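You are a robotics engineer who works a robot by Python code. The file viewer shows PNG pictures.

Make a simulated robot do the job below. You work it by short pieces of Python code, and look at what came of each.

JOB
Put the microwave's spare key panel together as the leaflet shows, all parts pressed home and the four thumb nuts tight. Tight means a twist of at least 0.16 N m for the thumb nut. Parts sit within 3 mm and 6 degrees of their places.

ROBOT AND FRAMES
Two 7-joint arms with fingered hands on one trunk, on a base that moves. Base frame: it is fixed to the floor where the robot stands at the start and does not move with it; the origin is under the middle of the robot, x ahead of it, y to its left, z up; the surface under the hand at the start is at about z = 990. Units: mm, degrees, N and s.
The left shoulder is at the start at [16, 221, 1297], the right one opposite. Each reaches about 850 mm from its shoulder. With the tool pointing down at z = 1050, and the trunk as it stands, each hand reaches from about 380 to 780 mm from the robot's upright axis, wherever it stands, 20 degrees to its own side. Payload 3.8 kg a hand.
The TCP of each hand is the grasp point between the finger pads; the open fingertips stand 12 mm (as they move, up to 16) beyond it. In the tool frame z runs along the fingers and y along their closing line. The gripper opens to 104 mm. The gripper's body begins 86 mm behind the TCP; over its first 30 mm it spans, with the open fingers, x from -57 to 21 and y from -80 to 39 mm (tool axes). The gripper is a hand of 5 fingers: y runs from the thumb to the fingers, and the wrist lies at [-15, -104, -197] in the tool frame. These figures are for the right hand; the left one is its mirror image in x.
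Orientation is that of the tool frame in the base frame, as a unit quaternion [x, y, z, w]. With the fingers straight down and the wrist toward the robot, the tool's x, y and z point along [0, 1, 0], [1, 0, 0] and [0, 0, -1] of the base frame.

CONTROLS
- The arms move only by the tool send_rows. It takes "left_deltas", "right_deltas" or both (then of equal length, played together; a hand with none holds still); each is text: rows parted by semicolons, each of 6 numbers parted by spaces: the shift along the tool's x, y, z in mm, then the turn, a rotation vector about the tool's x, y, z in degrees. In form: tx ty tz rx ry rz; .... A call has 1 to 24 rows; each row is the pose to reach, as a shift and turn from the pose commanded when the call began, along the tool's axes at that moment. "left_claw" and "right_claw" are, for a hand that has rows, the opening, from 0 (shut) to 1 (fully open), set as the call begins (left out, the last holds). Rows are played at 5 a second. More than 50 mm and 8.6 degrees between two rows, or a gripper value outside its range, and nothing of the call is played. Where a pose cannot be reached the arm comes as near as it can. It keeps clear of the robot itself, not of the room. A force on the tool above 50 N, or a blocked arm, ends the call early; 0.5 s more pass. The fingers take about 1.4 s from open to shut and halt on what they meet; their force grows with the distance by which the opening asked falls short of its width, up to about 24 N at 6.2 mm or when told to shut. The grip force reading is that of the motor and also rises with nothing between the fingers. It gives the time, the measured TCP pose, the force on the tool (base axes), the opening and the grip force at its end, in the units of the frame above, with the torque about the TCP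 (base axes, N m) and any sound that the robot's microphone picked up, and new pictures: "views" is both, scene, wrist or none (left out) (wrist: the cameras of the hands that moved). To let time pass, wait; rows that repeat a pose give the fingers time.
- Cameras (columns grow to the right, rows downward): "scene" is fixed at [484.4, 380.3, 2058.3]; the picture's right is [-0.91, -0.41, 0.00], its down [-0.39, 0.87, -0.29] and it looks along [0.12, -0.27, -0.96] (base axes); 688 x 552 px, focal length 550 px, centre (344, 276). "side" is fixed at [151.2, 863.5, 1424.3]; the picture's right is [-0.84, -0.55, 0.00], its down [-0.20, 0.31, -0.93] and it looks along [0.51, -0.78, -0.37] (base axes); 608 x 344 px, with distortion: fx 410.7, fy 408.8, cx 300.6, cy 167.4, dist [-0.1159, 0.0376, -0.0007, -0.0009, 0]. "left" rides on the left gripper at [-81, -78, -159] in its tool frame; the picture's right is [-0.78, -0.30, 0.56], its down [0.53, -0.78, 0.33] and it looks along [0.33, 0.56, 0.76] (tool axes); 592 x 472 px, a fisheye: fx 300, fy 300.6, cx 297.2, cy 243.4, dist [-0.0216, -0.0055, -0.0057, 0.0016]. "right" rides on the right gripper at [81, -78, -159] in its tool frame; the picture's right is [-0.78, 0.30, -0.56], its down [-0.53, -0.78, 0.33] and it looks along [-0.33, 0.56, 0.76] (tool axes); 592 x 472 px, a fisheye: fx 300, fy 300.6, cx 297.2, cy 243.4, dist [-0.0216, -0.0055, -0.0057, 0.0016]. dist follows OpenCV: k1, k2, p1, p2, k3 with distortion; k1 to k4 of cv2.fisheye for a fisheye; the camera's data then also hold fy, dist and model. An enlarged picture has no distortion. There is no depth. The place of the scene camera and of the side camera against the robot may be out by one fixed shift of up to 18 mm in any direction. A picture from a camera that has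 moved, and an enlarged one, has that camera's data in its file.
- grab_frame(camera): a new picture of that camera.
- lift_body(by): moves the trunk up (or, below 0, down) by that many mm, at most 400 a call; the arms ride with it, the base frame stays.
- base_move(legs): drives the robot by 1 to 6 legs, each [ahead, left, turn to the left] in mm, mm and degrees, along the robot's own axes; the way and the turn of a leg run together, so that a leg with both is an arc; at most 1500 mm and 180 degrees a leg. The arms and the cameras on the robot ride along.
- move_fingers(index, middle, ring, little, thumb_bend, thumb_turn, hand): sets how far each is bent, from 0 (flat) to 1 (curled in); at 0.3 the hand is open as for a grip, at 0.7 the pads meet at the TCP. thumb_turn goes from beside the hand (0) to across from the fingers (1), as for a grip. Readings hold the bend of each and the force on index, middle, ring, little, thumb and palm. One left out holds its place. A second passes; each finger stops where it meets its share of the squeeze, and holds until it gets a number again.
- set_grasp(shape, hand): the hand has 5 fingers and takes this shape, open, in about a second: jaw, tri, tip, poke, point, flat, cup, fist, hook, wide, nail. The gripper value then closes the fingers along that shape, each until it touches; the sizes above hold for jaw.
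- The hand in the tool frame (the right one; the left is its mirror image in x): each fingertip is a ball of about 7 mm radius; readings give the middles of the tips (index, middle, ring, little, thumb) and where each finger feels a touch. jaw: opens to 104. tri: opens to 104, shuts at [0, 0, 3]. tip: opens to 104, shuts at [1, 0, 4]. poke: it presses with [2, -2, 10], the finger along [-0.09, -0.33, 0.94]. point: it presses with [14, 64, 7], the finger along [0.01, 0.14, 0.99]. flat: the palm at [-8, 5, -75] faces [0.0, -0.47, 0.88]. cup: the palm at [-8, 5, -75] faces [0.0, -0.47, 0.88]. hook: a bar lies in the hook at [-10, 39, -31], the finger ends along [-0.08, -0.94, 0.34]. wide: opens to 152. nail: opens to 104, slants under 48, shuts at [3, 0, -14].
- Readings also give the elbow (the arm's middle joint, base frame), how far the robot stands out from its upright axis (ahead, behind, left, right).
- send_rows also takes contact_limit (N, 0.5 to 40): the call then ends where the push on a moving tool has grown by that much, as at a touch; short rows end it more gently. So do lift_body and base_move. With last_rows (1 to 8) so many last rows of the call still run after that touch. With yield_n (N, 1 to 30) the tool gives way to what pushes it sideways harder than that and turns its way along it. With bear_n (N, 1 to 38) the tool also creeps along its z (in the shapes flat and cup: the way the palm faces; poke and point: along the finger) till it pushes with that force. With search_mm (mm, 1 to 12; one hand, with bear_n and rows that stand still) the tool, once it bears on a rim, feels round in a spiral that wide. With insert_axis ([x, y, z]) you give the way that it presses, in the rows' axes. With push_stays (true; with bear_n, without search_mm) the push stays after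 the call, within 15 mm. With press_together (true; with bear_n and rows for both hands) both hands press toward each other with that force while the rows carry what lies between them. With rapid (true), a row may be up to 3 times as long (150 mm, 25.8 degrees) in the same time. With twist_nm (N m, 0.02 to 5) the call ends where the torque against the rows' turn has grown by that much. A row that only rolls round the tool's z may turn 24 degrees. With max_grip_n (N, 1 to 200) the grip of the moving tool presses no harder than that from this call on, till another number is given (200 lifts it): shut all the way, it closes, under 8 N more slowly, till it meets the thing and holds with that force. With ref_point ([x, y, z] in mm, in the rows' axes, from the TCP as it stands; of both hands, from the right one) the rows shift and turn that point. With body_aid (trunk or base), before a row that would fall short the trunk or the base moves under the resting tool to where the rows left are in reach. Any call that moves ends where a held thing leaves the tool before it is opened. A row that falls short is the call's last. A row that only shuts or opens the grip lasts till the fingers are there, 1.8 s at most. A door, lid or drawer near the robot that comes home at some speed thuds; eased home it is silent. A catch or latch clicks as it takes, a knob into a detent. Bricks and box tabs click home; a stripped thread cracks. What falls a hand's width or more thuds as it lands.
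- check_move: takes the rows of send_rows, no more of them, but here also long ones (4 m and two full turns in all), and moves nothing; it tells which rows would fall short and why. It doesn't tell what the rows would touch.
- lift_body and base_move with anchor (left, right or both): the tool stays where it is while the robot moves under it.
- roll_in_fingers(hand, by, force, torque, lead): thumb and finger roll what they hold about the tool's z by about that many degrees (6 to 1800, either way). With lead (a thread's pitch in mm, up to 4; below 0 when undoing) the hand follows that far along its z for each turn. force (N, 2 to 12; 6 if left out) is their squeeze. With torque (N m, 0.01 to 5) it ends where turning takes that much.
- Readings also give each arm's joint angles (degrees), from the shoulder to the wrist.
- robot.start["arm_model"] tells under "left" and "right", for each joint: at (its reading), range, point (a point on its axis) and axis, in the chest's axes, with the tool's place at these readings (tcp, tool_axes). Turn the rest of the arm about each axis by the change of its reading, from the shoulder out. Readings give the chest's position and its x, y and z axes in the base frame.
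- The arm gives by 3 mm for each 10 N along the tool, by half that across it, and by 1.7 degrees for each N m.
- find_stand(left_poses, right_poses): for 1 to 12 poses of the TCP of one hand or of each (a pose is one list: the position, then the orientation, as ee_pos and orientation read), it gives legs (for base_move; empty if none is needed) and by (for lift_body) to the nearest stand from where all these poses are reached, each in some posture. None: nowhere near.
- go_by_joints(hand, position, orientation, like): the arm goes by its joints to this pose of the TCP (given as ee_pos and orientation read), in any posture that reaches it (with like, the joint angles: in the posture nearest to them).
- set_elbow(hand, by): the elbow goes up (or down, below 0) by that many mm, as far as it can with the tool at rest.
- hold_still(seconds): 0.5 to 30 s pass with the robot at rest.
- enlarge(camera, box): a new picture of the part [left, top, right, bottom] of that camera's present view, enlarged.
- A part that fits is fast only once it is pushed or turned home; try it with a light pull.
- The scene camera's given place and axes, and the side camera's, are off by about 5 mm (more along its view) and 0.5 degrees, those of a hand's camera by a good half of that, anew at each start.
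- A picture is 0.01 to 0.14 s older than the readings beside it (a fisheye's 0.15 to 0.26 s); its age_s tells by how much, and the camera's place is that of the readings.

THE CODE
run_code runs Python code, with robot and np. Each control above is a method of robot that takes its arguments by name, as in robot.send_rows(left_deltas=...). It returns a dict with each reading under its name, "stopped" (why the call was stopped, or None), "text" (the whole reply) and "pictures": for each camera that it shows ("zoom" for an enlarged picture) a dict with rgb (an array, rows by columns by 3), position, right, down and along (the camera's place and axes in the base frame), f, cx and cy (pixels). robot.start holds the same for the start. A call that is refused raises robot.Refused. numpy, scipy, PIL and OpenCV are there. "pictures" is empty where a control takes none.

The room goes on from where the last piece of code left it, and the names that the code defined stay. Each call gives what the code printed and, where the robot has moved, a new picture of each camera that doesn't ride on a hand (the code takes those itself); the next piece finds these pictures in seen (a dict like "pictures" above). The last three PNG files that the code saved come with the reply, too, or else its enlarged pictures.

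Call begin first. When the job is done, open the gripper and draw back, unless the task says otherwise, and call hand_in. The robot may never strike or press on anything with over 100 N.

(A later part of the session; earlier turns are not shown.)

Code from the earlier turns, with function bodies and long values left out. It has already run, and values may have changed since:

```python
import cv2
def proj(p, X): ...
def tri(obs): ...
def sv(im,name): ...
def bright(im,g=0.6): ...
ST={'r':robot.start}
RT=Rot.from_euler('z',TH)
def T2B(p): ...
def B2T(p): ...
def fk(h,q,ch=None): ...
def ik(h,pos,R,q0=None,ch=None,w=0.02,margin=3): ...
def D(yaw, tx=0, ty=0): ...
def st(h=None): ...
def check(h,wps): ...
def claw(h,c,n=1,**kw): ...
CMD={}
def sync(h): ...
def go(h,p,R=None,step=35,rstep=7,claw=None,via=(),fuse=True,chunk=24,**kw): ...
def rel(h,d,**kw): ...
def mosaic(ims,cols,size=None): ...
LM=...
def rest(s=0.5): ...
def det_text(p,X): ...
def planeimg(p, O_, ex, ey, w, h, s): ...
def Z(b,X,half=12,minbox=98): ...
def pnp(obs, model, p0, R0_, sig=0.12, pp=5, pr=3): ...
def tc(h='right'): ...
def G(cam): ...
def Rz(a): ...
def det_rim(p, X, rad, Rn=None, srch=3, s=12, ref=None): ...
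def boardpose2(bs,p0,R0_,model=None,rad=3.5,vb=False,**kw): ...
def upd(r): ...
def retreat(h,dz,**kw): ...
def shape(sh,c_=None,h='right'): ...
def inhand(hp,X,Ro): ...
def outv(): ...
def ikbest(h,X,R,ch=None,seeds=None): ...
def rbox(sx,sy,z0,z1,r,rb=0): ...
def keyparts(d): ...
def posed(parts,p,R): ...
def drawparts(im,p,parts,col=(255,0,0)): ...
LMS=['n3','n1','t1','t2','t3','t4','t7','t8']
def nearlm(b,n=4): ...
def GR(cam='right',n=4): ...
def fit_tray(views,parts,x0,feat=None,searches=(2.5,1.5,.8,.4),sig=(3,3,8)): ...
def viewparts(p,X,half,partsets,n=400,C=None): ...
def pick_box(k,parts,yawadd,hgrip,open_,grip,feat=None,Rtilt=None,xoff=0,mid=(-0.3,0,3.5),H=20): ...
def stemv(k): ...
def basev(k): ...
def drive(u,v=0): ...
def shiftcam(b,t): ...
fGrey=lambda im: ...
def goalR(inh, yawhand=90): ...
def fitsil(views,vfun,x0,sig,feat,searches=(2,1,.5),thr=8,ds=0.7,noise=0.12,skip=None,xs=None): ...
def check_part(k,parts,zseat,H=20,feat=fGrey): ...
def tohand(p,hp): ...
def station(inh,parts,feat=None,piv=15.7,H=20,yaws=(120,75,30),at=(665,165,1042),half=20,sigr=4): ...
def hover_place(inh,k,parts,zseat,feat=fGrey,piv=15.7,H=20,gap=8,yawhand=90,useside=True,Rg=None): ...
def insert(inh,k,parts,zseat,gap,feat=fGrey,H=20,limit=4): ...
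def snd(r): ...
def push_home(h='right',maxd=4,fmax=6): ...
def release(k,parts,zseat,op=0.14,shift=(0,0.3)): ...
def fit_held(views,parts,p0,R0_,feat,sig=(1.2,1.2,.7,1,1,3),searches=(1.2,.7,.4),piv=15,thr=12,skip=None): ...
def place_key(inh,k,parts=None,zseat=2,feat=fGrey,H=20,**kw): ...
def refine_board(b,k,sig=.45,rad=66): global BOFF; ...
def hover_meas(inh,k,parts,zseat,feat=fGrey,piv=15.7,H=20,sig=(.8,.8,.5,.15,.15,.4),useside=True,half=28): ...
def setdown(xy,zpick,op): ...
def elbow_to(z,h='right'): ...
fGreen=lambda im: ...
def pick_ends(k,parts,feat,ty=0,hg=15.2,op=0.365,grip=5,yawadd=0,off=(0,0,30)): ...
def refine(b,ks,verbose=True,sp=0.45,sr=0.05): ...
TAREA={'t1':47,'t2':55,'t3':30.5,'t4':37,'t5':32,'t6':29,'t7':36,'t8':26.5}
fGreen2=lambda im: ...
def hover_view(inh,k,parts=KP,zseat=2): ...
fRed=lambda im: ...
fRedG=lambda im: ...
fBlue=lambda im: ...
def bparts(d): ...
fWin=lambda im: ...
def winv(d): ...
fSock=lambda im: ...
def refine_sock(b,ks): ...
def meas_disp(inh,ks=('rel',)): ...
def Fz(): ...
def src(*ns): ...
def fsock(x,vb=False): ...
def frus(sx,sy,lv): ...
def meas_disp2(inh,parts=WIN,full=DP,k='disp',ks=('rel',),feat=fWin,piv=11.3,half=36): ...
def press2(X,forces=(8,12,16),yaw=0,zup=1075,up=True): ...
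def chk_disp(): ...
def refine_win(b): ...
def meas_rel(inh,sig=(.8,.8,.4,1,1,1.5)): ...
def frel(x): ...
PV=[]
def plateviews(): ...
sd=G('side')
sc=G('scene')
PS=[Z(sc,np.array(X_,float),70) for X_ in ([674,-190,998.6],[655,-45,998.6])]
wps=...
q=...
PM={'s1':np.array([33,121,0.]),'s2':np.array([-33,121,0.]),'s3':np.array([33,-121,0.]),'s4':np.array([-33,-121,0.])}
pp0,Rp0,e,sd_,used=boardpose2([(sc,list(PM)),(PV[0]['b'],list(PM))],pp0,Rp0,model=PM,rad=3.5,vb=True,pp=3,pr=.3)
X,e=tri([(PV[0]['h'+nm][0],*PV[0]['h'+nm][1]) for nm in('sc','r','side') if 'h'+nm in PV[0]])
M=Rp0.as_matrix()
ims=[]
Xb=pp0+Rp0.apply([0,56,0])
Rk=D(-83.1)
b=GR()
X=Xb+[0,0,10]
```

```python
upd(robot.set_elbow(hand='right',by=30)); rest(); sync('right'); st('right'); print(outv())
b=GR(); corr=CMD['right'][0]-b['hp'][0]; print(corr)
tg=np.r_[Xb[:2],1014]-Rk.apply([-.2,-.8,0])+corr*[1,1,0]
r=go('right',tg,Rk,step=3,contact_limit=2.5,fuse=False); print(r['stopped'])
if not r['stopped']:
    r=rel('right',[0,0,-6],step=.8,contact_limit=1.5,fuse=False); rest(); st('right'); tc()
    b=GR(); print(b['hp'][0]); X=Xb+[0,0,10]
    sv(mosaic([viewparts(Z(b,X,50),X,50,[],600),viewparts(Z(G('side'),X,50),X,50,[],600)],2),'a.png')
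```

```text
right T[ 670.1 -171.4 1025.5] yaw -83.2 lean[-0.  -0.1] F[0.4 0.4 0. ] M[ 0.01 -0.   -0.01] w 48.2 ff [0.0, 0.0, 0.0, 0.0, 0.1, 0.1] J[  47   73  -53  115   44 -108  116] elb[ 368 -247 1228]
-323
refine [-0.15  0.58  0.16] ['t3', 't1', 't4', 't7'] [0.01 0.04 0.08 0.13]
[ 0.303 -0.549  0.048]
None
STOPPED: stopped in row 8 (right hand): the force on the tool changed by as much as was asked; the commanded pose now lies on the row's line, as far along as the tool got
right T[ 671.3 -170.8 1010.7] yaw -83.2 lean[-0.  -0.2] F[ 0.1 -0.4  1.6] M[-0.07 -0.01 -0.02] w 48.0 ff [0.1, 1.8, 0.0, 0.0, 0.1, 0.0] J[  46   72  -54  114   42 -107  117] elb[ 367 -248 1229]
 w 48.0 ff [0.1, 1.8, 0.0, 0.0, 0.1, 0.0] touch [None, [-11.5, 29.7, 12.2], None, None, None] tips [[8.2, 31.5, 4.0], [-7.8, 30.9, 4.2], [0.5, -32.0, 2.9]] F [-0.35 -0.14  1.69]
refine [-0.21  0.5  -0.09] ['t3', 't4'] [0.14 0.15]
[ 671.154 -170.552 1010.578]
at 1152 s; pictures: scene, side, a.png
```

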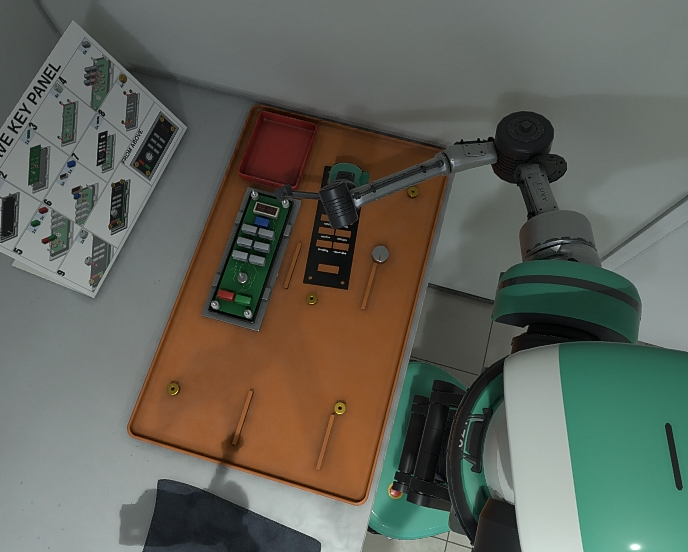

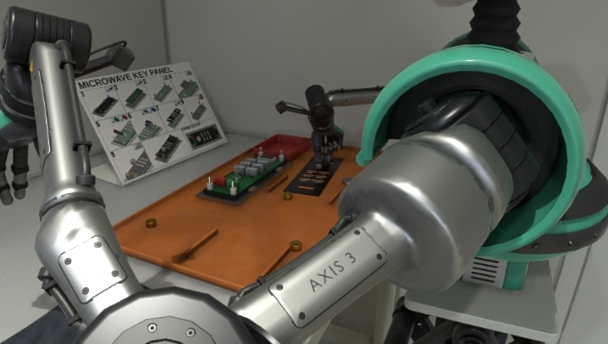

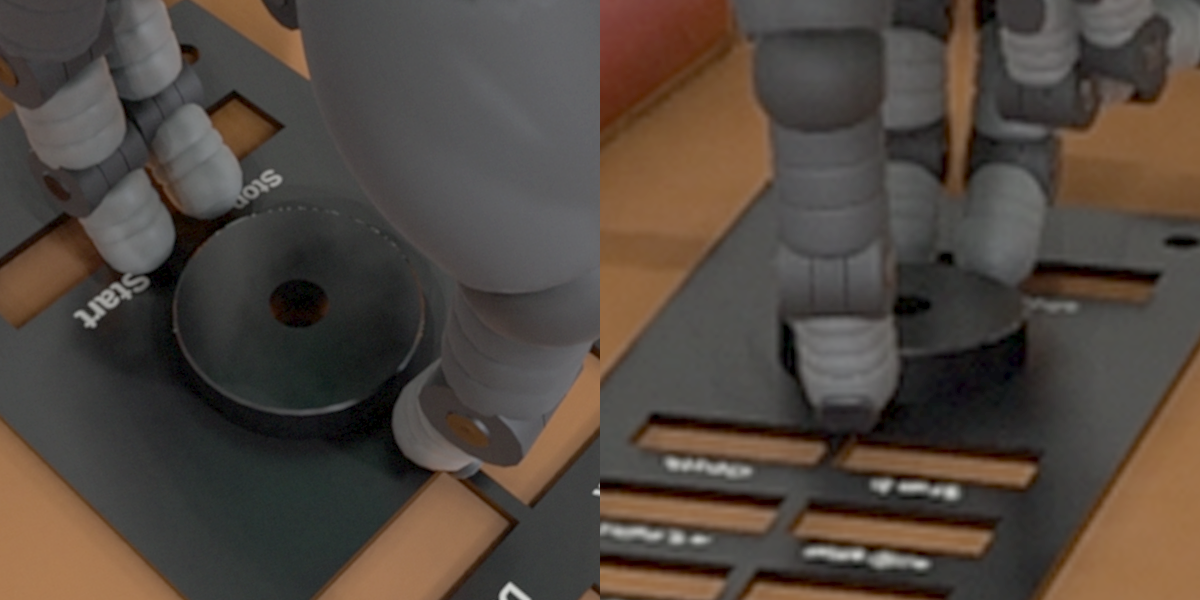

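```python
rel('right',[-.5,0,0.1],fuse=False); claw('right',0,4,max_grip_n=16); rest(); tc(); st('right')
b=G('right'); inh=inhand(b['hp'],pp0,Rp0); print(inh[0])
rel('right',[0,0,6],step=1.5,fuse=False); r=rest(1); tc(); print(B2T(r['right_moment']))
def platepose(bs,p0,R0_,vb=False,**kw):
    obs=[]
    for b,ks in bs:
        for k in ks:
            X=p0+R0_.apply(PM[k]); p=Z(b,X,14); rad=5 if k=='boss' else 3.5
            d=det_rim(p,X,rad,R0_,srch=kw.get('srch',4)) if p else None
            if vb and d: print('   ',b['cam'],k,np.round(d[0]-X,2),np.round(d[1:],2))
            if d is not None and d[1]>kw.get('smin',11) and abs(d[2]-rad)<.45: obs.append((p,proj(p,d[0])[0],k,b['cam']))
    p1,R1,e,sd_=pnp([o[:3] for o in obs],PM,p0,R0_,pp=kw.get('pp',4),pr=kw.get('pr',2))
    print(' plate',np.round(p1,2),'ypr',np.round(R1.as_euler('zyx',degrees=True),2),'err',round(e,2),'sd',np.round(sd_,2),[o[3][:2]+':'+o[2] for o in obs]); return p1,R1
b=G('right'); hp=b['hp']; p0,R0_=hp[0]+hp[1].apply(inh[0]),hp[1]*inh[1]; print(p0); K5=['s1','s2','s3','s4','boss']
sd=G('side'); p1,R1=platepose([(b,K5),(G('scene'),K5),(sd,K5)],p0,R0_,vb=True)
X=p0+[0,-20,5]; sv(mosaic([viewparts(Z(b,Xb+[0,0,15],50),Xb+[0,0,15],50,[],600),viewparts(Z(sd,X,70),X,70,[],600)],2),'a.png')
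```

```text
w 35.5 ff [7.4, 7.8, 0.0, 0.0, 15.0, 0.0] touch [[8.1, 18.8, 3.6], [-8.5, 18.6, 3.8], None, None, [1.3, -21.5, 2.6]] tips [[9.9, 24.2, 4.3], [-8.9, 23.9, 4.6], [0.7, -26.5, 2.9]] F [-0.42  0.18  0.35]
right T[ 670.1 -170.9 1009.3] yaw -83.2 lean[0. 0.] F[-0.2 -0.8  0.3] M[ 0.03 -0.   -0.01] w 35.5 ff [7.4, 7.8, 0.0, 0.0, 15.0, 0.0] J[  46   72  -54  114   43 -107  117] elb[ 365 -247 1226]
[  0.253 -56.745  10.307]
 w 34.9 ff [6.9, 7.5, 0.0, 0.0, 13.4, 0.0] touch [[7.3, 18.9, 4.2], [-7.8, 18.9, 4.2], None, None, [1.0, -21.2, 3.7]] tips [[8.5, 24.2, 3.5], [-9.5, 23.1, 4.2], [0.7, -26.5, 2.9]] F [ 0.04 -0.02 -0.8 ]
[0.011 0.009 0.01 ]
[ 664.665 -114.357 1003.954]
    right s1 [-1.01 -1.37 -0.  ] [ 9.97  3.65 50.  ]
    right s2 [ 0.29 -0.12 -0.  ] [26.64  3.61 60.  ]
    right boss [0.91 0.75 0.  ] [30.23  4.92 60.  ]
    scene s1 [ 0.63 -1.23 -0.  ] [ 2.84  3.39 24.  ]
    scene s2 [ 0.14 -0.57 -0.  ] [19.08  3.54 60.  ]
    scene s3 [-1.2   1.34  0.  ] [19.72  3.41 60.  ]
    scene s4 [-1.71  1.26  0.  ] [20.48  3.47 60.  ]
    scene boss [3.69 3.93 0.01] [ 6.48  4.99 59.  ]
    side s1 [ 0.64 -3.77 -0.  ] [ 8.9   3.49 60.  ]
    side boss [2.89 0.23 0.  ] [ 4.89  4.8  37.  ]
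 plate [ 664.48 -115.2   999.81] ypr [-172.94   -0.67   -1.5 ] err 0.11 sd [0.06 0.14 0.33 0.16 0.45 0.03] ['ri:s2', 'ri:boss', 'sc:s2', 'sc:s3', 'sc:s4']
at 1156 s; pictures: scene, side, a.png
```

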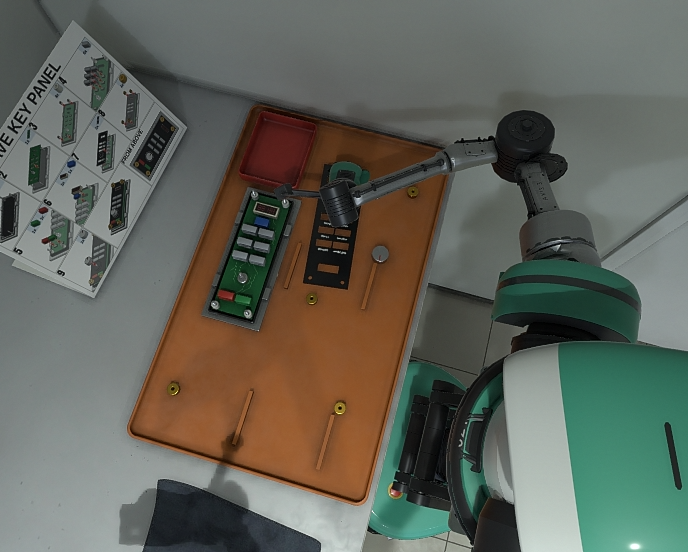

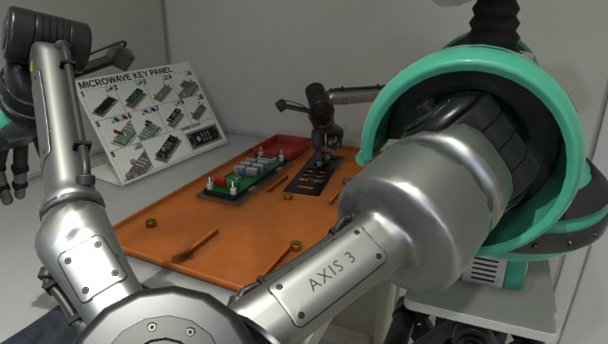

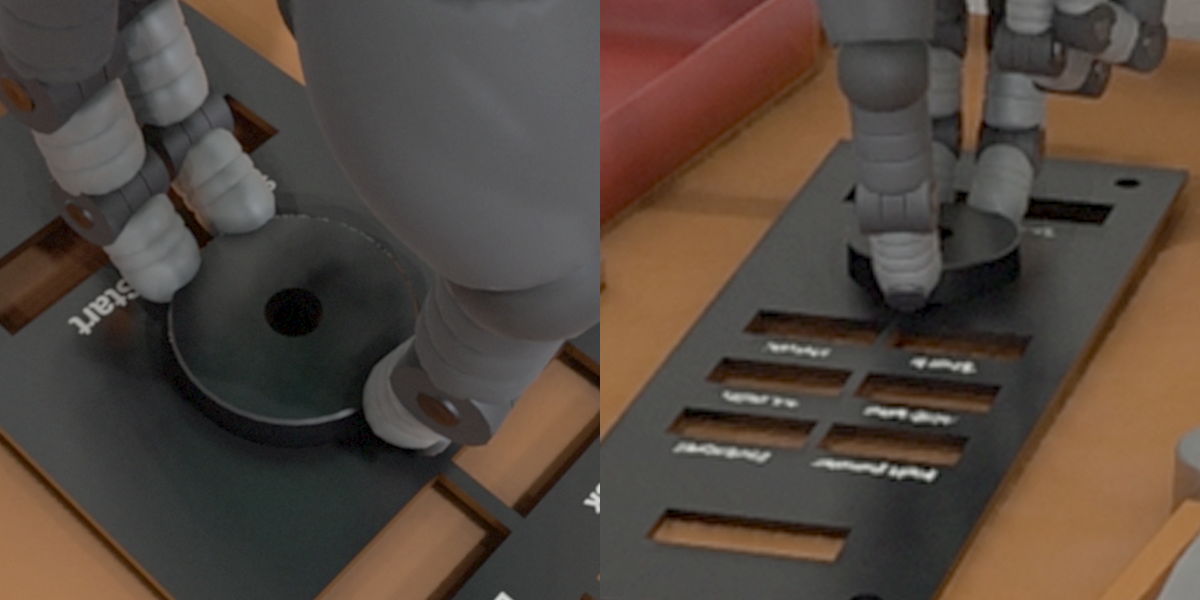

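```python
def tcs(): 
    r=ST['r']; t=r['right_touch']; print('  w',r['right_gripper_width'],r['right_finger forces'],None if t is None else [None if a is None else a[1:] for a in t],np.round(B2T(r.get('right_mean force',r['right_contact_force'])),2))
inh=inhand(hp,p1,R1); print(inh[0])
rel('right',[0,0,6],step=1.5,fuse=False)
for i in range(3):
    rest(2); tcs()
    b=G('right'); hp=b['hp']; p0,R0_=hp[0]+hp[1].apply(inh[0]),hp[1]*inh[1]
    sd=G('side'); p1,R1=platepose([(b,K5),(G('scene'),K5[:4]),(sd,['s3','s4'])],p0,R0_); inh=inhand(hp,p1,R1); print(inh[0],inhand(hp,p1+R1.apply(PM['boss']),R1)[0])
X=p0+[0,20,5]; sv(mosaic([viewparts(Z(b,Xb+[0,0,20],50),Xb+[0,0,20],50,[],600),viewparts(Z(sd,X,90),X,90,[],600)],2),'a.png')
```

```text
[ -0.03  -55.935  14.453]
Traceback (most recent call last):
  File "code154", line 6, in <module>
    rest(2); tcs()
             ~~~^^
  File "code154", line 2, in tcs
    r=ST['r']; t=r['right_touch']; print('  w',r['right_gripper_width'],r['right_finger forces'],None if t is None else [None if a is None else a[1:] for a in t],np.round(B2T(r.get('right_mean force',r['right_contact_force'])),2))
                 ~^^^^^^^^^^^^^^^
KeyError: 'right_touch'
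at 1160 s; pictures: scene, side
```

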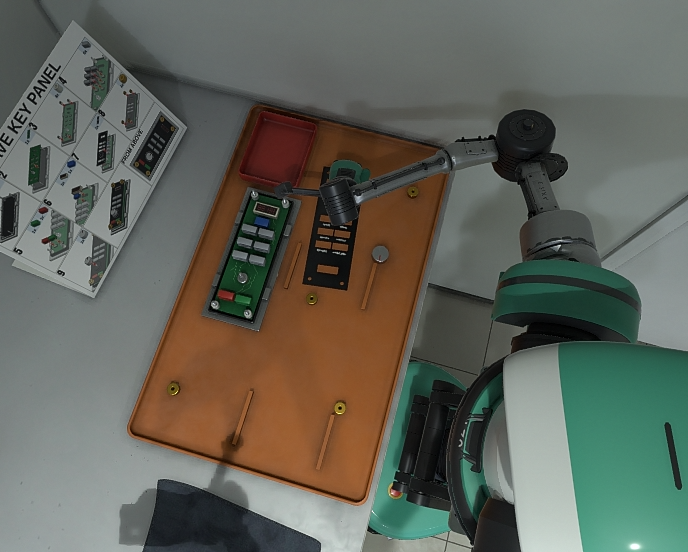

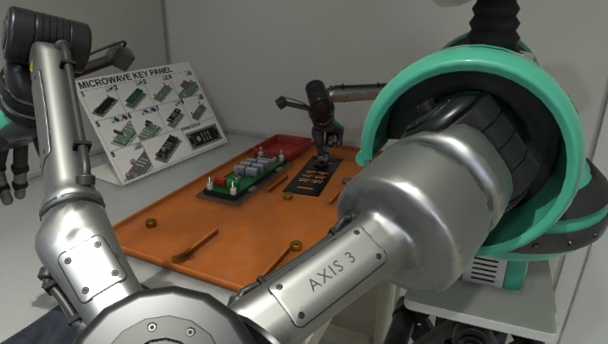

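```python
def tcs(): 
    r=ST['r']; t=r.get('right_touch'); print('  w',r['right_gripper_width'],r['right_finger forces'],None if t is None else [None if a is None else a[1:] for a in t],np.round(B2T(r.get('right_mean force',r['right_contact_force'])),2))
tc(); st('right'); sync('right'); rel('right',[0,0,15],step=5); rest()
b=G('right'); sd=G('side'); sc=G('scene')
p1,R1=platepose([(b,K5),(sc,K5[:4]),(sd,['s3','s4'])],pp0,Rp0,vb=True,pr=1,srch=5)
X=pp0+[0,0,5]; sv(mosaic([viewparts(Z(b,Xb+[0,0,10],50),Xb+[0,0,10],50,[],600),viewparts(Z(sd,X,90),X,90,[],600)],2),'a.png')
```

```text
w 0.1 ff [0.0, 0.1, 0.0, 0.0, 0.0, 0.1] touch None tips [[8.0, 4.8, 3.6], [-9.4, 1.8, 3.2], [-0.1, -1.8, 2.3]] F [-0.02 -0.08 -0.01]
right T[ 670.9 -169.1 1022.3] yaw -83.2 lean[ 0.1 -0.1] F[-0.4 -0.1  0. ] M[-0.03  0.    0.  ] w 0.1 ff [0.0, 0.1, 0.0, 0.0, 0.0, 0.1] J[  46   72  -53  115   43 -108  116] elb[ 367 -248 1226]
STOPPED: stopped in row 2 (right hand): the held thing left the tool; the commanded pose is now the measured one
    right s1 [-4.08 -1.26 -0.01] [ 7.46  3.34 47.  ]
    right s2 [3.05 2.01 0.01] [29.49  3.51 60.  ]
    right boss [2.63 1.59 0.  ] [ 9.55  5.13 55.  ]
    scene s2 [2.19 2.26 0.  ] [19.76  3.43 60.  ]
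    scene s3 [0.82 1.94 0.  ] [19.89  3.4  60.  ]
    scene s4 [0.61 2.07 0.  ] [20.96  3.45 60.  ]
    side s3 [0.78 1.92 0.  ] [ 8.93  3.49 54.  ]
    side s4 [0.37 2.38 0.  ] [14.    3.55 59.  ]
 plate [ 665.31 -112.83  997.42] ypr [-172.67   -1.31    0.21] err 0.4 sd [0.06 0.12 0.34 0.08 0.42 0.03] ['ri:s2', 'sc:s2', 'sc:s3', 'sc:s4', 'si:s4']
at 1164 s; pictures: scene, side, a.png
```

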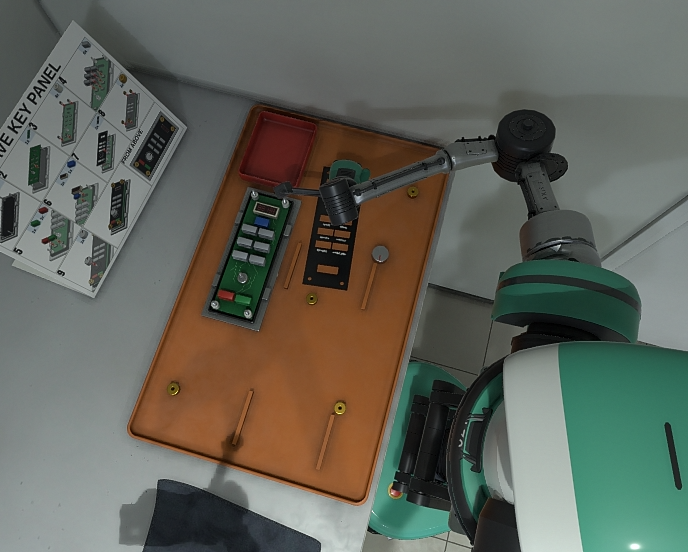

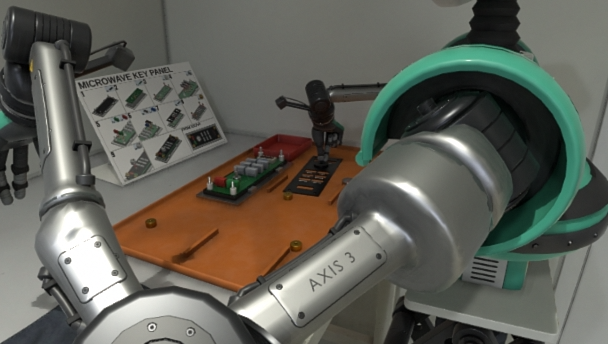

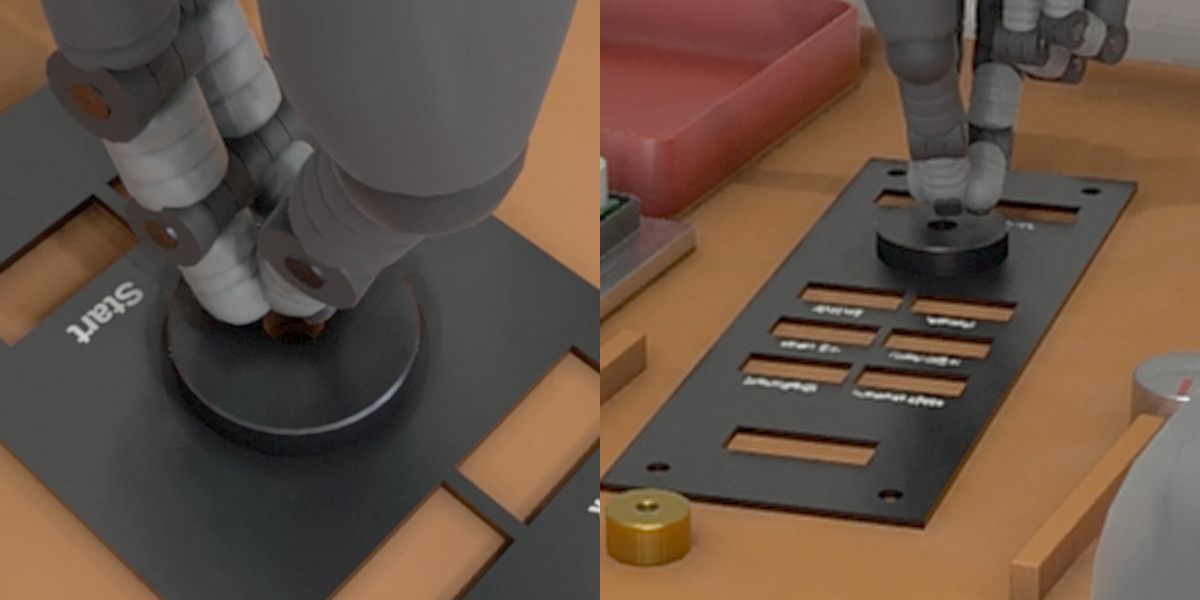

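```python
pp0=np.array([665.3,-112.5,998.5]); Rp0=Rz(-172.7); Xb=pp0+Rp0.apply([0,56,0]); LMS[:]=['n3','n1']
sync('right'); go('right',[Xb[0],Xb[1],1050],Rk,step=8); shape('nail'); tc()
for c_ in (.55,.48,.45,.42,.38,.3):
    claw('right',c_,3); print(c_,end=''); tc()
claw('right',.45,3); rest(); b=G('right'); X=b['hp'][0]+[0,0,10]
sv(mosaic([viewparts(Z(b,X,50),X,50,[],600),viewparts(Z(G('side'),X,50),X,50,[],600)],2),'a.png'); st('right')
```

```text
w 95.9 ff [0.1, 0.0, 0.1, 0.1, 0.1, 0.0] touch None tips [[1.6, 57.0, 2.7], [-8.5, -4.0, -45.6], [-0.2, -53.8, 2.4]] F [-0.44 -0.24 -0.1 ]
0.55 w 57.7 ff [0.0, 0.1, 0.1, 0.0, 0.0, 0.0] touch None tips [[0.8, 36.0, -7.2], [-9.6, -4.9, -47.0], [-0.4, -37.3, -7.0]] F [-0.06  0.05  0.08]
0.48 w 50.2 ff [0.0, 0.0, 0.1, 0.0, 0.0, 0.0] touch None tips [[1.1, 31.6, -12.2], [-9.6, -4.9, -47.0], [1.0, -33.0, -12.0]] F [-0.04  0.11 -0.07]
0.45 w 45.5 ff [0.0, 0.1, 0.1, 0.0, 0.1, 0.0] touch None tips [[1.1, 29.8, -13.4], [-8.9, -3.8, -47.9], [1.8, -31.3, -14.4]] F [ 0.06 -0.15 -0.05]
0.42 w 42.6 ff [0.0, 0.0, 0.0, 0.1, 0.0, 0.0] touch None tips [[0.5, 28.7, -14.1], [-9.3, -4.1, -46.6], [1.3, -30.4, -13.9]] F [-0.14 -0.03 -0.08]
0.38 w 40.1 ff [0.1, 0.0, 0.1, 0.0, 0.0, 0.1] touch None tips [[2.3, 26.7, -14.4], [-9.3, -4.1, -46.6], [0.8, -27.3, -15.4]] F [ 0.19  0.08 -0.22]
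0.3 w 31.4 ff [0.1, 0.1, 0.0, 0.0, 0.0, 0.1] touch None tips [[1.5, 23.3, -14.0], [-9.3, -4.1, -46.6], [2.0, -23.9, -14.1]] F [-0.09 -0.05 -0.32]
right T[ 671.6 -168.7 1049.7] yaw -83.2 lean[-0.  -0.1] F[-0.3  0.   0.1] M[ 0.04 -0.01 -0.01] w 44.7 ff [0.0, 0.0, 0.0, 0.1, 0.1, 0.1] J[  48   72  -51  116   45 -111  114] elb[ 369 -252 1234]
at 1177 s; pictures: scene, side, a.png
```

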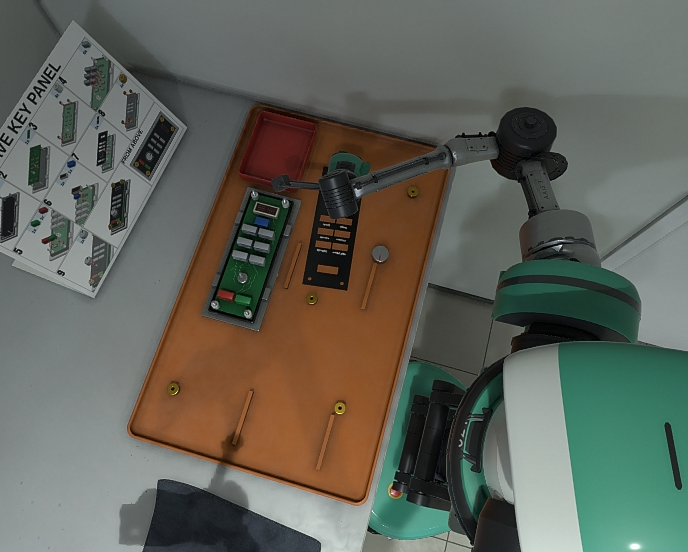

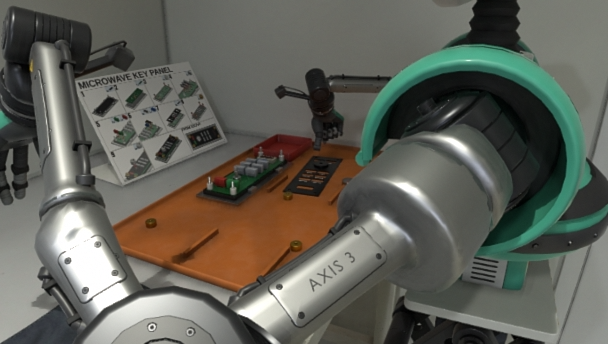

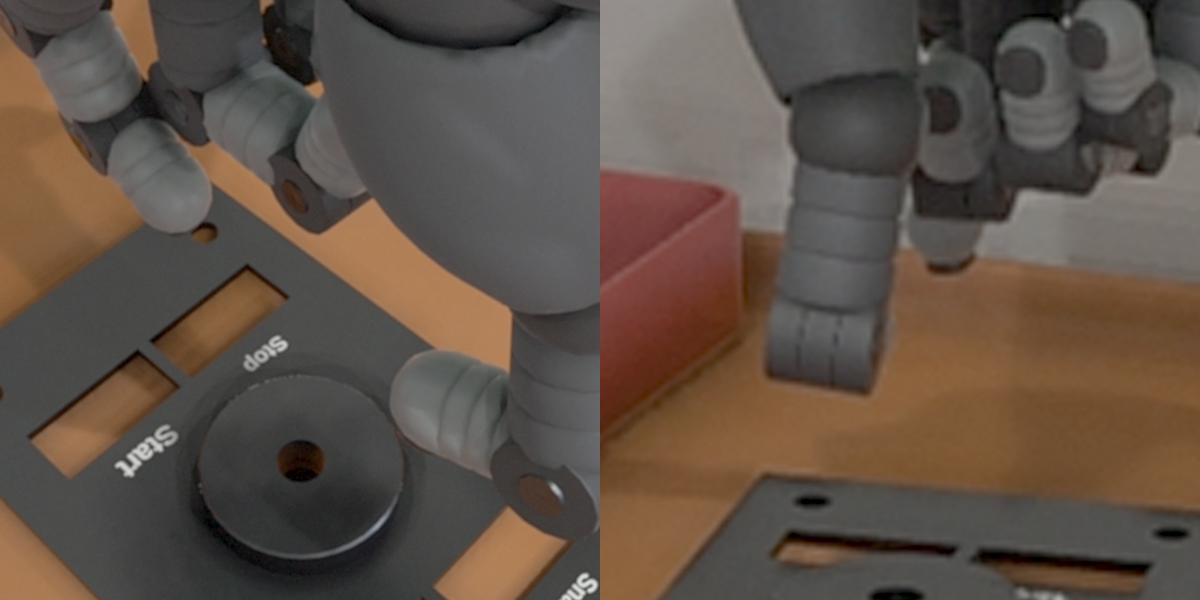

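```python
claw('right',.465,3); rest(); tc(); b=G('right'); corr=CMD['right'][0]-b['hp'][0]
p1,R1=platepose([(b,K5),(G('scene'),K5[:4])],pp0,Rp0,pr=.15,pp=2); Xb=p1+R1.apply([0,56,0]); print(Xb); pp0,Rp0=p1,R1
Rk=D(R1.as_euler('zyx',degrees=True)[0]+90)
tg=np.r_[Xb[:2],1008]-Rk.apply([1.3,-.7,0]); go('right',tg,Rk,step=8,contact_limit=2.5); rest(); b=G('right'); corr=CMD['right'][0]-b['hp'][0]; print(corr)
X=Xb+[0,0,9]; p=Z(b,X,30); d=det_rim(p,Xb+[0,0,8.9],5,srch=3); print('boss seen',d); 
if d is not None: corr=corr+np.r_[(d[0]-Xb)[:2],0]
r=go('right',tg+corr*[1,1,0]-[0,0,10],Rk,step=1.5,contact_limit=1.5,fuse=False)
if not r['stopped']: r=rel('right',[0,0,-8],step=.8,contact_limit=1.5,fuse=False)
rest(); st('right'); tc(); b=G('right')
sv(mosaic([viewparts(Z(b,X,55),X,55,[],600),viewparts(Z(G('side'),X,50),X,50,[],600)],2),'a.png')
```

```text
w 48.5 ff [0.1, 0.0, 0.0, 0.1, 0.0, 0.0] touch None tips [[1.9, 30.9, -14.1], [-9.3, -4.1, -46.6], [0.8, -32.2, -13.5]] F [-0.07  0.13  0.02]
 plate [ 664.99 -112.61  998.07] ypr [-172.82   -0.03   -0.01] err 0.12 sd [0.06 0.18 0.41 0.09 0.12 0.04] ['ri:s1', 'ri:s2', 'ri:boss', 'sc:s3', 'sc:s4']
[ 671.998 -168.174  998.088]
[-0.165  0.874  0.289]
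boss seen (array([ 672.9  , -167.853, 1006.988]), 17.26742172241211, 4.971584970821703, 52)
STOPPED: stopped in row 9 (right hand): the force on the tool changed by as much as was asked; the commanded pose now lies on the row's line, as far along as the tool got
right T[ 670.4 -168.   993. ] yaw -82.6 lean[-0.1  0. ] F[-0.3 -1.2  1.4] M[0.03 0.03 0.04] w 47.9 ff [0.1, 0.0, 0.0, 0.0, 1.0, 0.0] J[  43   71  -54  113   41 -105  118] elb[ 369 -248 1218]
 w 47.9 ff [0.1, 0.0, 0.0, 0.0, 1.0, 0.0] touch [None, None, None, None, [-3.2, -27.5, -5.9]] tips [[1.9, 30.9, -14.1], [-9.3, -4.1, -46.6], [1.0, -31.9, -15.0]] F [ 0.15 -0.12  0.74]
at 1186 s; pictures: scene, side, a.png
```

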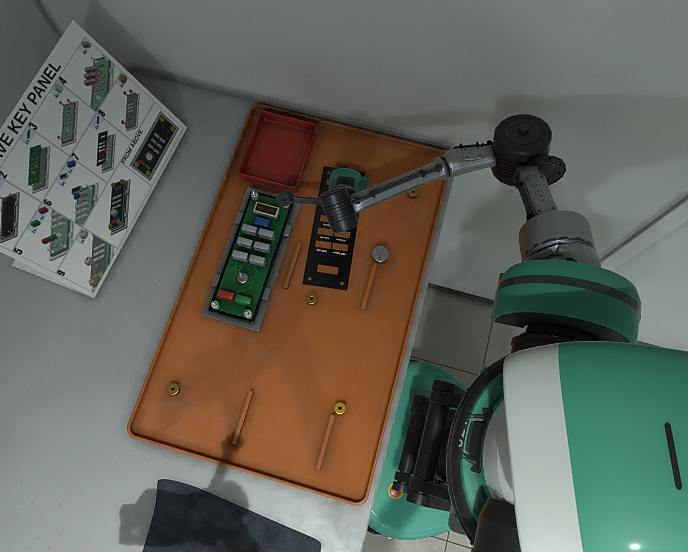

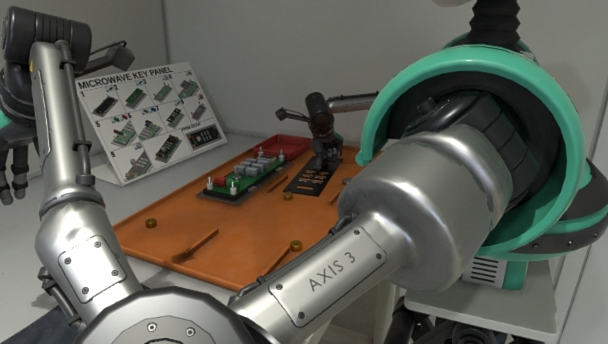

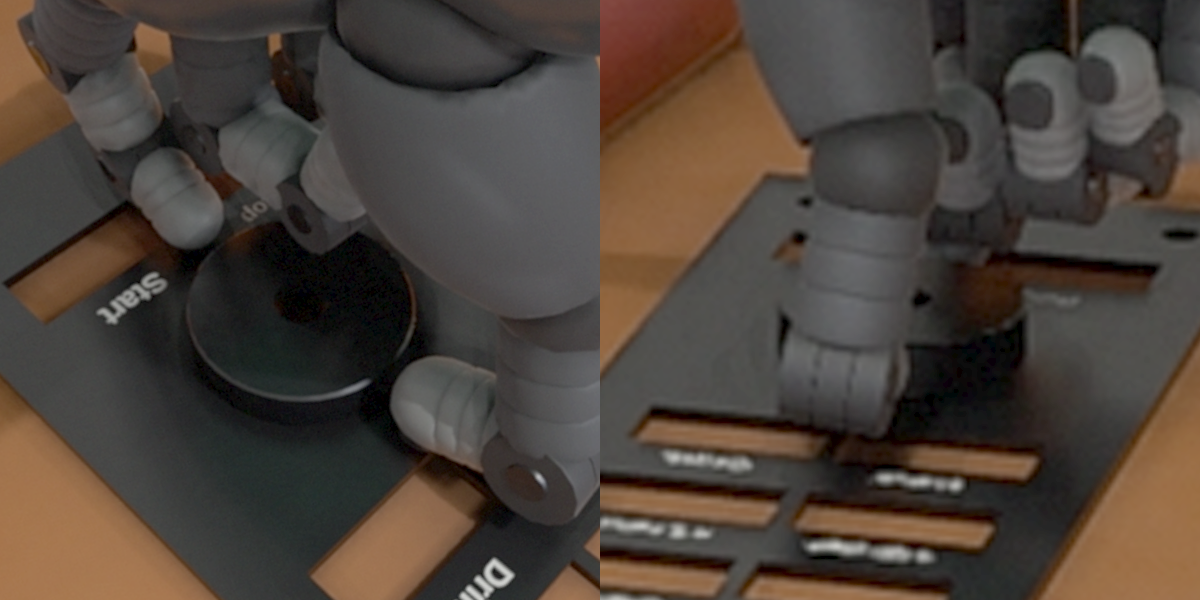

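```python
retreat('right',22); claw('right',.42,3); rest(); tc()
GX=np.array([-8,-15,0.]); Xg=pp0+Rp0.apply(GX); tips=np.array(ST['r']['right_fingertips']); mid=np.array([1.2,-.7,0])
tg=np.r_[Xg[:2],1003]-Rk.apply(mid); print(check('right',[(tg+[0,0,12],Rk),(tg-[0,0,13],Rk),(tg+[0,0,40],Rk)]))
go('right',tg+[0,0,13],Rk,step=12,chunk=2,contact_limit=3); go('right',tg,Rk,step=5,contact_limit=2.5); rest(); st('right'); tc(); print(outv())
b=G('right'); X=Xg+[0,0,3]; p=Z(b,X,55); print(b['hp'][0])
PW=[np.array([[x+a*16,y+b_*7.5,0] for a in(-1,1) for b_ in(-1,1)],float) for y in(-44,-15,14,99) for x in(-17.5,17.5)]+[np.array([[a*21,-96.2+b_*7.7,0] for a in(-1,1) for b_ in(-1,1)],float)]
sv(mosaic([viewparts(p,X,52,[(posed(PW,pp0,Rp0),(255,0,0))],700),viewparts(Z(G('side'),X,50),X,50,[(posed(PW,pp0,Rp0),(255,0,0))],700)],2),'a.png')
```

```text
w 43.4 ff [0.0, 0.1, 0.0, 0.0, 0.0, 0.0] touch None tips [[0.6, 28.5, -14.6], [-9.3, -4.1, -46.6], [0.3, -29.6, -14.9]] F [ 0.19  0.08 -0.2 ]
every row is in reach
right fingertips at the last pose, as now bent (base frame): [[686.0, -31.0, 1057.0], [668.0, -2.0, 1090.0], [652.0, -3.0, 1098.0], [641.0, -5.0, 1105.0], [671.0, 26.0, 1058.0]]
right T[ 669.7  -97.  1003.2] yaw -83.1 lean[-0.1  0.5] F[ 0.1 -0.1 -0.4] M[ 0.02 -0.    0.01] w 43.4 ff [0.0, 0.0, 0.0, 0.0, 0.0, 0.1] J[  53   63  -63  116   43 -114  126] elb[ 409 -226 1206]
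 w 43.4 ff [0.0, 0.0, 0.0, 0.0, 0.0, 0.1] touch None tips [[0.6, 28.5, -14.6], [-9.3, -4.1, -46.6], [0.3, -29.6, -14.9]] F [-0.16 -0.13  0.17]
-300
[ 670.308  -96.941 1002.98 ]
at 1194 s; pictures: scene, side, a.png
```

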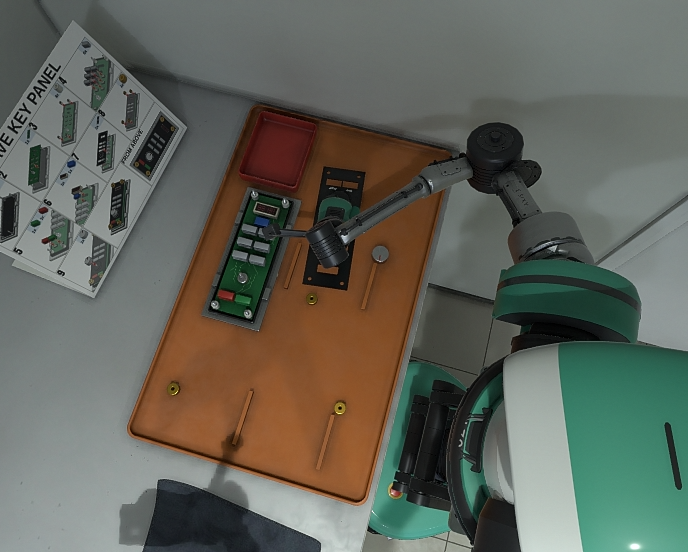

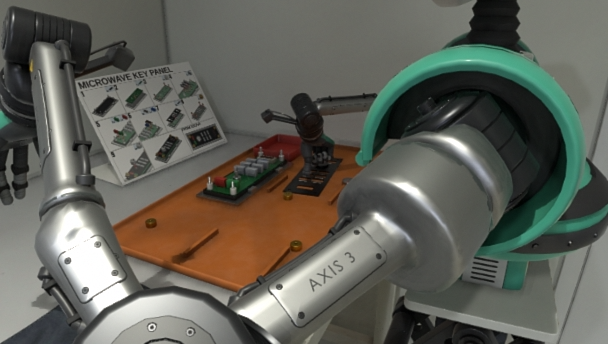

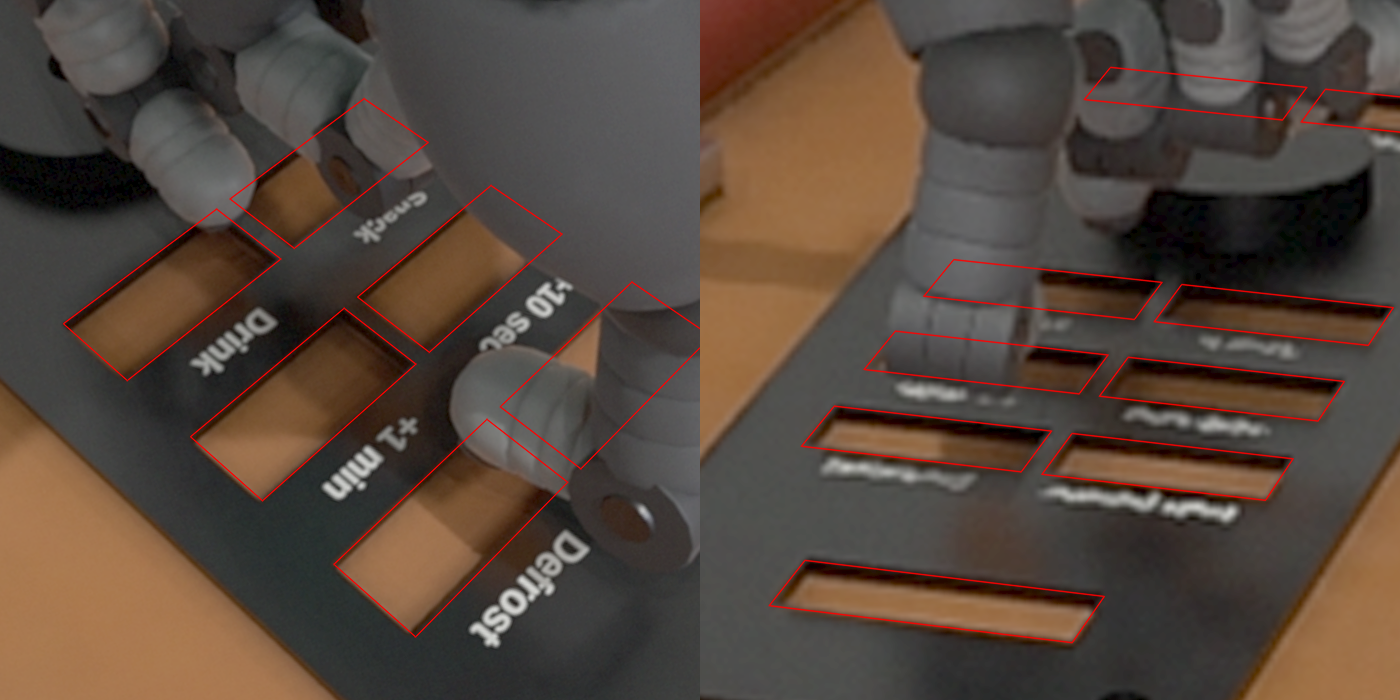

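```python
upd(robot.set_elbow(hand='right',by=30)); rest(); sync('right'); st('right'); print(outv())
def labelfix(b,p0,R0_,ks=('t1','t3','t5'),vb=True):
    ds=[]
    for k in ks:
        X=p0+R0_.apply(PM[k]); p=Z(b,X,16); d=det_text(p,X) if p else None
        if d is not None and abs(d[1]/TAREA[k]-1)<.2: ds.append(d[0]-X)
    if vb: print(' labels',np.round(ds,2).tolist())
    return np.mean(ds,0)
b=G('right'); o=labelfix(b,pp0+[0,0,.4],Rp0); corr=(CMD['right'][0]-b['hp'][0]+o)*[1,1,0]; print(corr)
r=go('right',np.r_[tg[:2],996]+corr,Rk,step=2,contact_limit=1.5,fuse=False)
if not r['stopped']: r=rel('right',[0,0,-8],step=.8,contact_limit=1.5,fuse=False)
rest(); st('right'); tc(); b=G('right'); print(b['hp'][0])
sv(mosaic([viewparts(Z(b,X,55),X,52,[],700),viewparts(Z(G('side'),X,50),X,50,[],700)],2),'a.png')
```

```text
right T[ 669.6  -97.2 1002.8] yaw -83.2 lean[-0.1  0.3] F[-0.7  0.1  0.2] M[0.01 0.01 0.02] w 43.4 ff [0.0, 0.1, 0.0, 0.0, 0.1, 0.1] J[  64   65  -76  116   48 -110  130] elb[ 414 -232 1235]
-302
 labels [[0.8, 0.61, 0.0]]
[-0.016  0.013  0.   ]
STOPPED: stopped in row 10 (right hand): the force on the tool changed by as much as was asked; the commanded pose now lies on the row's line, as far along as the tool got
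right T[670.5 -97.1 988.7] yaw -82.6 lean[0. 0.] F[ 1.1 -0.4  1. ] M[-0.01 -0.02 -0.02] w 44.0 ff [0.8, 0.1, 0.0, 0.1, 1.0, 0.0] J[  63   64  -77  116   46 -109  130] elb[ 414 -229 1230]
 w 44.0 ff [0.8, 0.1, 0.0, 0.1, 1.0, 0.0] touch [[-1.1, 51.0, -16.7], None, None, None, [0.6, -37.1, -8.7]] tips [[0.6, 28.5, -14.6], [-9.3, -4.1, -46.6], [1.1, -30.2, -15.0]] F [-0.7   0.31  1.26]
[670.732 -97.512 988.815]
at 1200 s; pictures: scene, side, a.png
```

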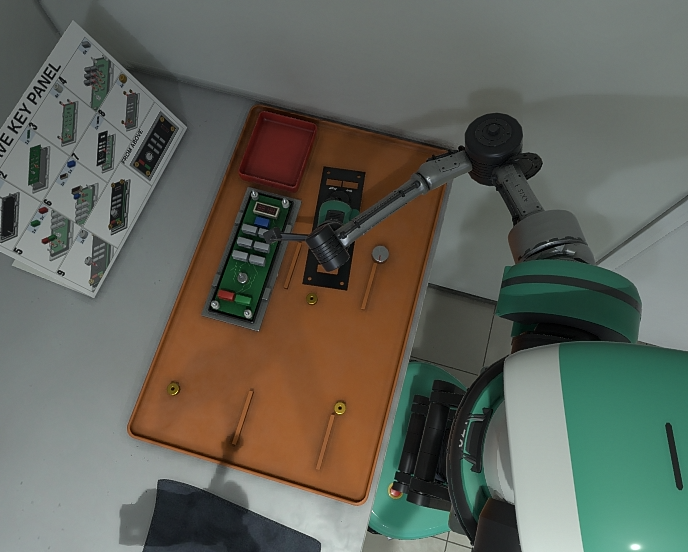

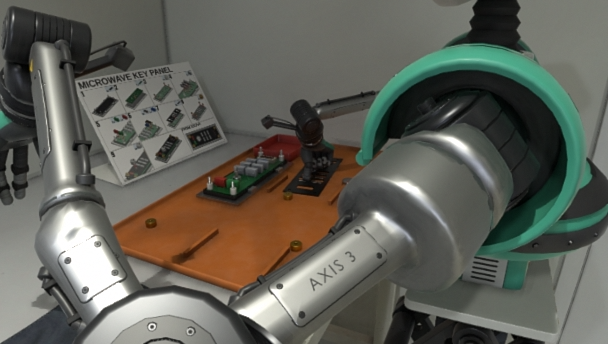

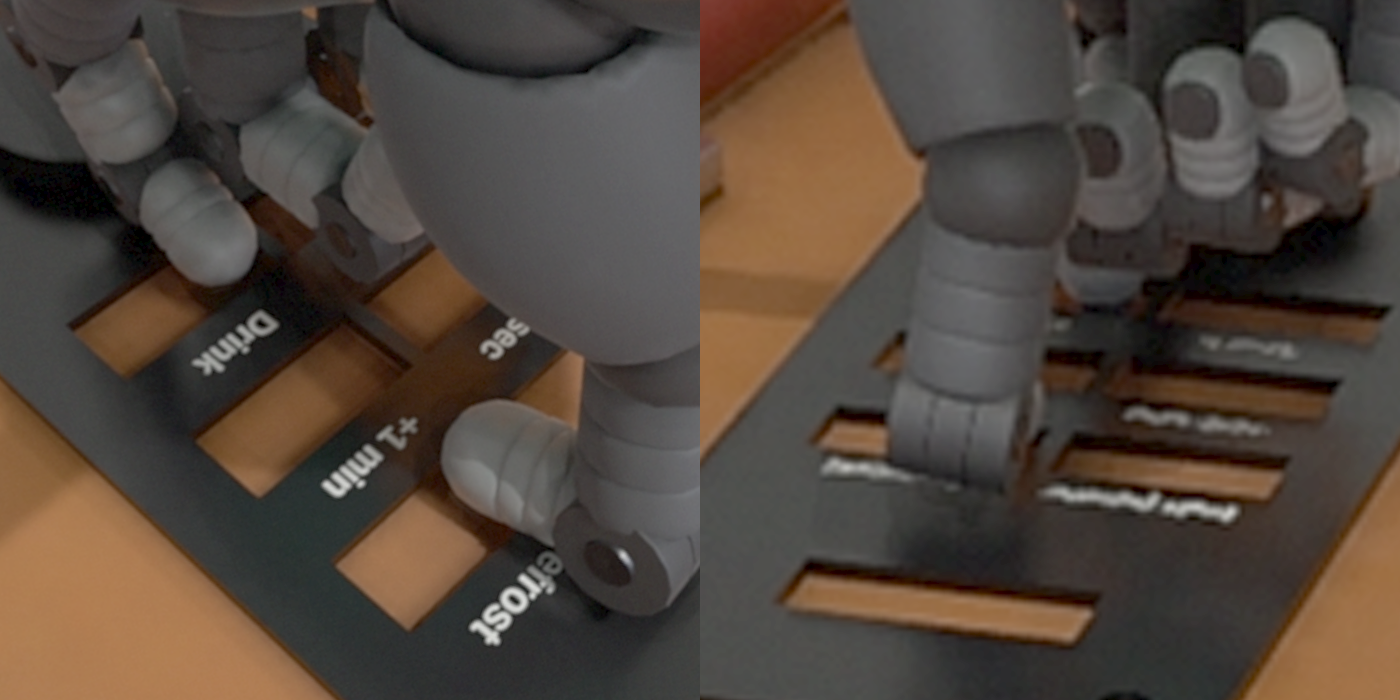

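```python
r=upd(robot.send_rows(right_deltas='; '.join(['0 0 0 0 0 0']*6),right_claw=0,max_grip_n=6,bear_n=2)); rest(); sync('right'); st('right'); tc(); b=G('right'); print(b['hp'][0])
sv(mosaic([viewparts(Z(b,X,55),X,52,[],700),viewparts(Z(G('side'),X,50),X,50,[],700)],2),'a.png')
```

```text
right T[670.2 -97.  988.8] yaw -82.7 lean[-0.  -0.1] F[-0.4  0.2  0.7] M[ 0.   -0.05  0.  ] w 37.0 ff [6.0, 0.1, 0.0, 0.0, 5.7, 0.0] J[  63   64  -77  116   46 -109  130] elb[ 414 -229 1230]
 w 37.0 ff [6.0, 0.1, 0.0, 0.0, 5.7, 0.0] touch [[-0.4, 20.9, -7.7], None, None, None, [-2.3, -21.9, -7.3]] tips [[2.1, 24.6, -14.3], [-8.8, -3.4, -57.9], [2.0, -27.4, -15.4]] F [-0.3   0.13  1.12]
[670.369 -97.531 988.927]
at 1202 s; pictures: scene, side, a.png
```

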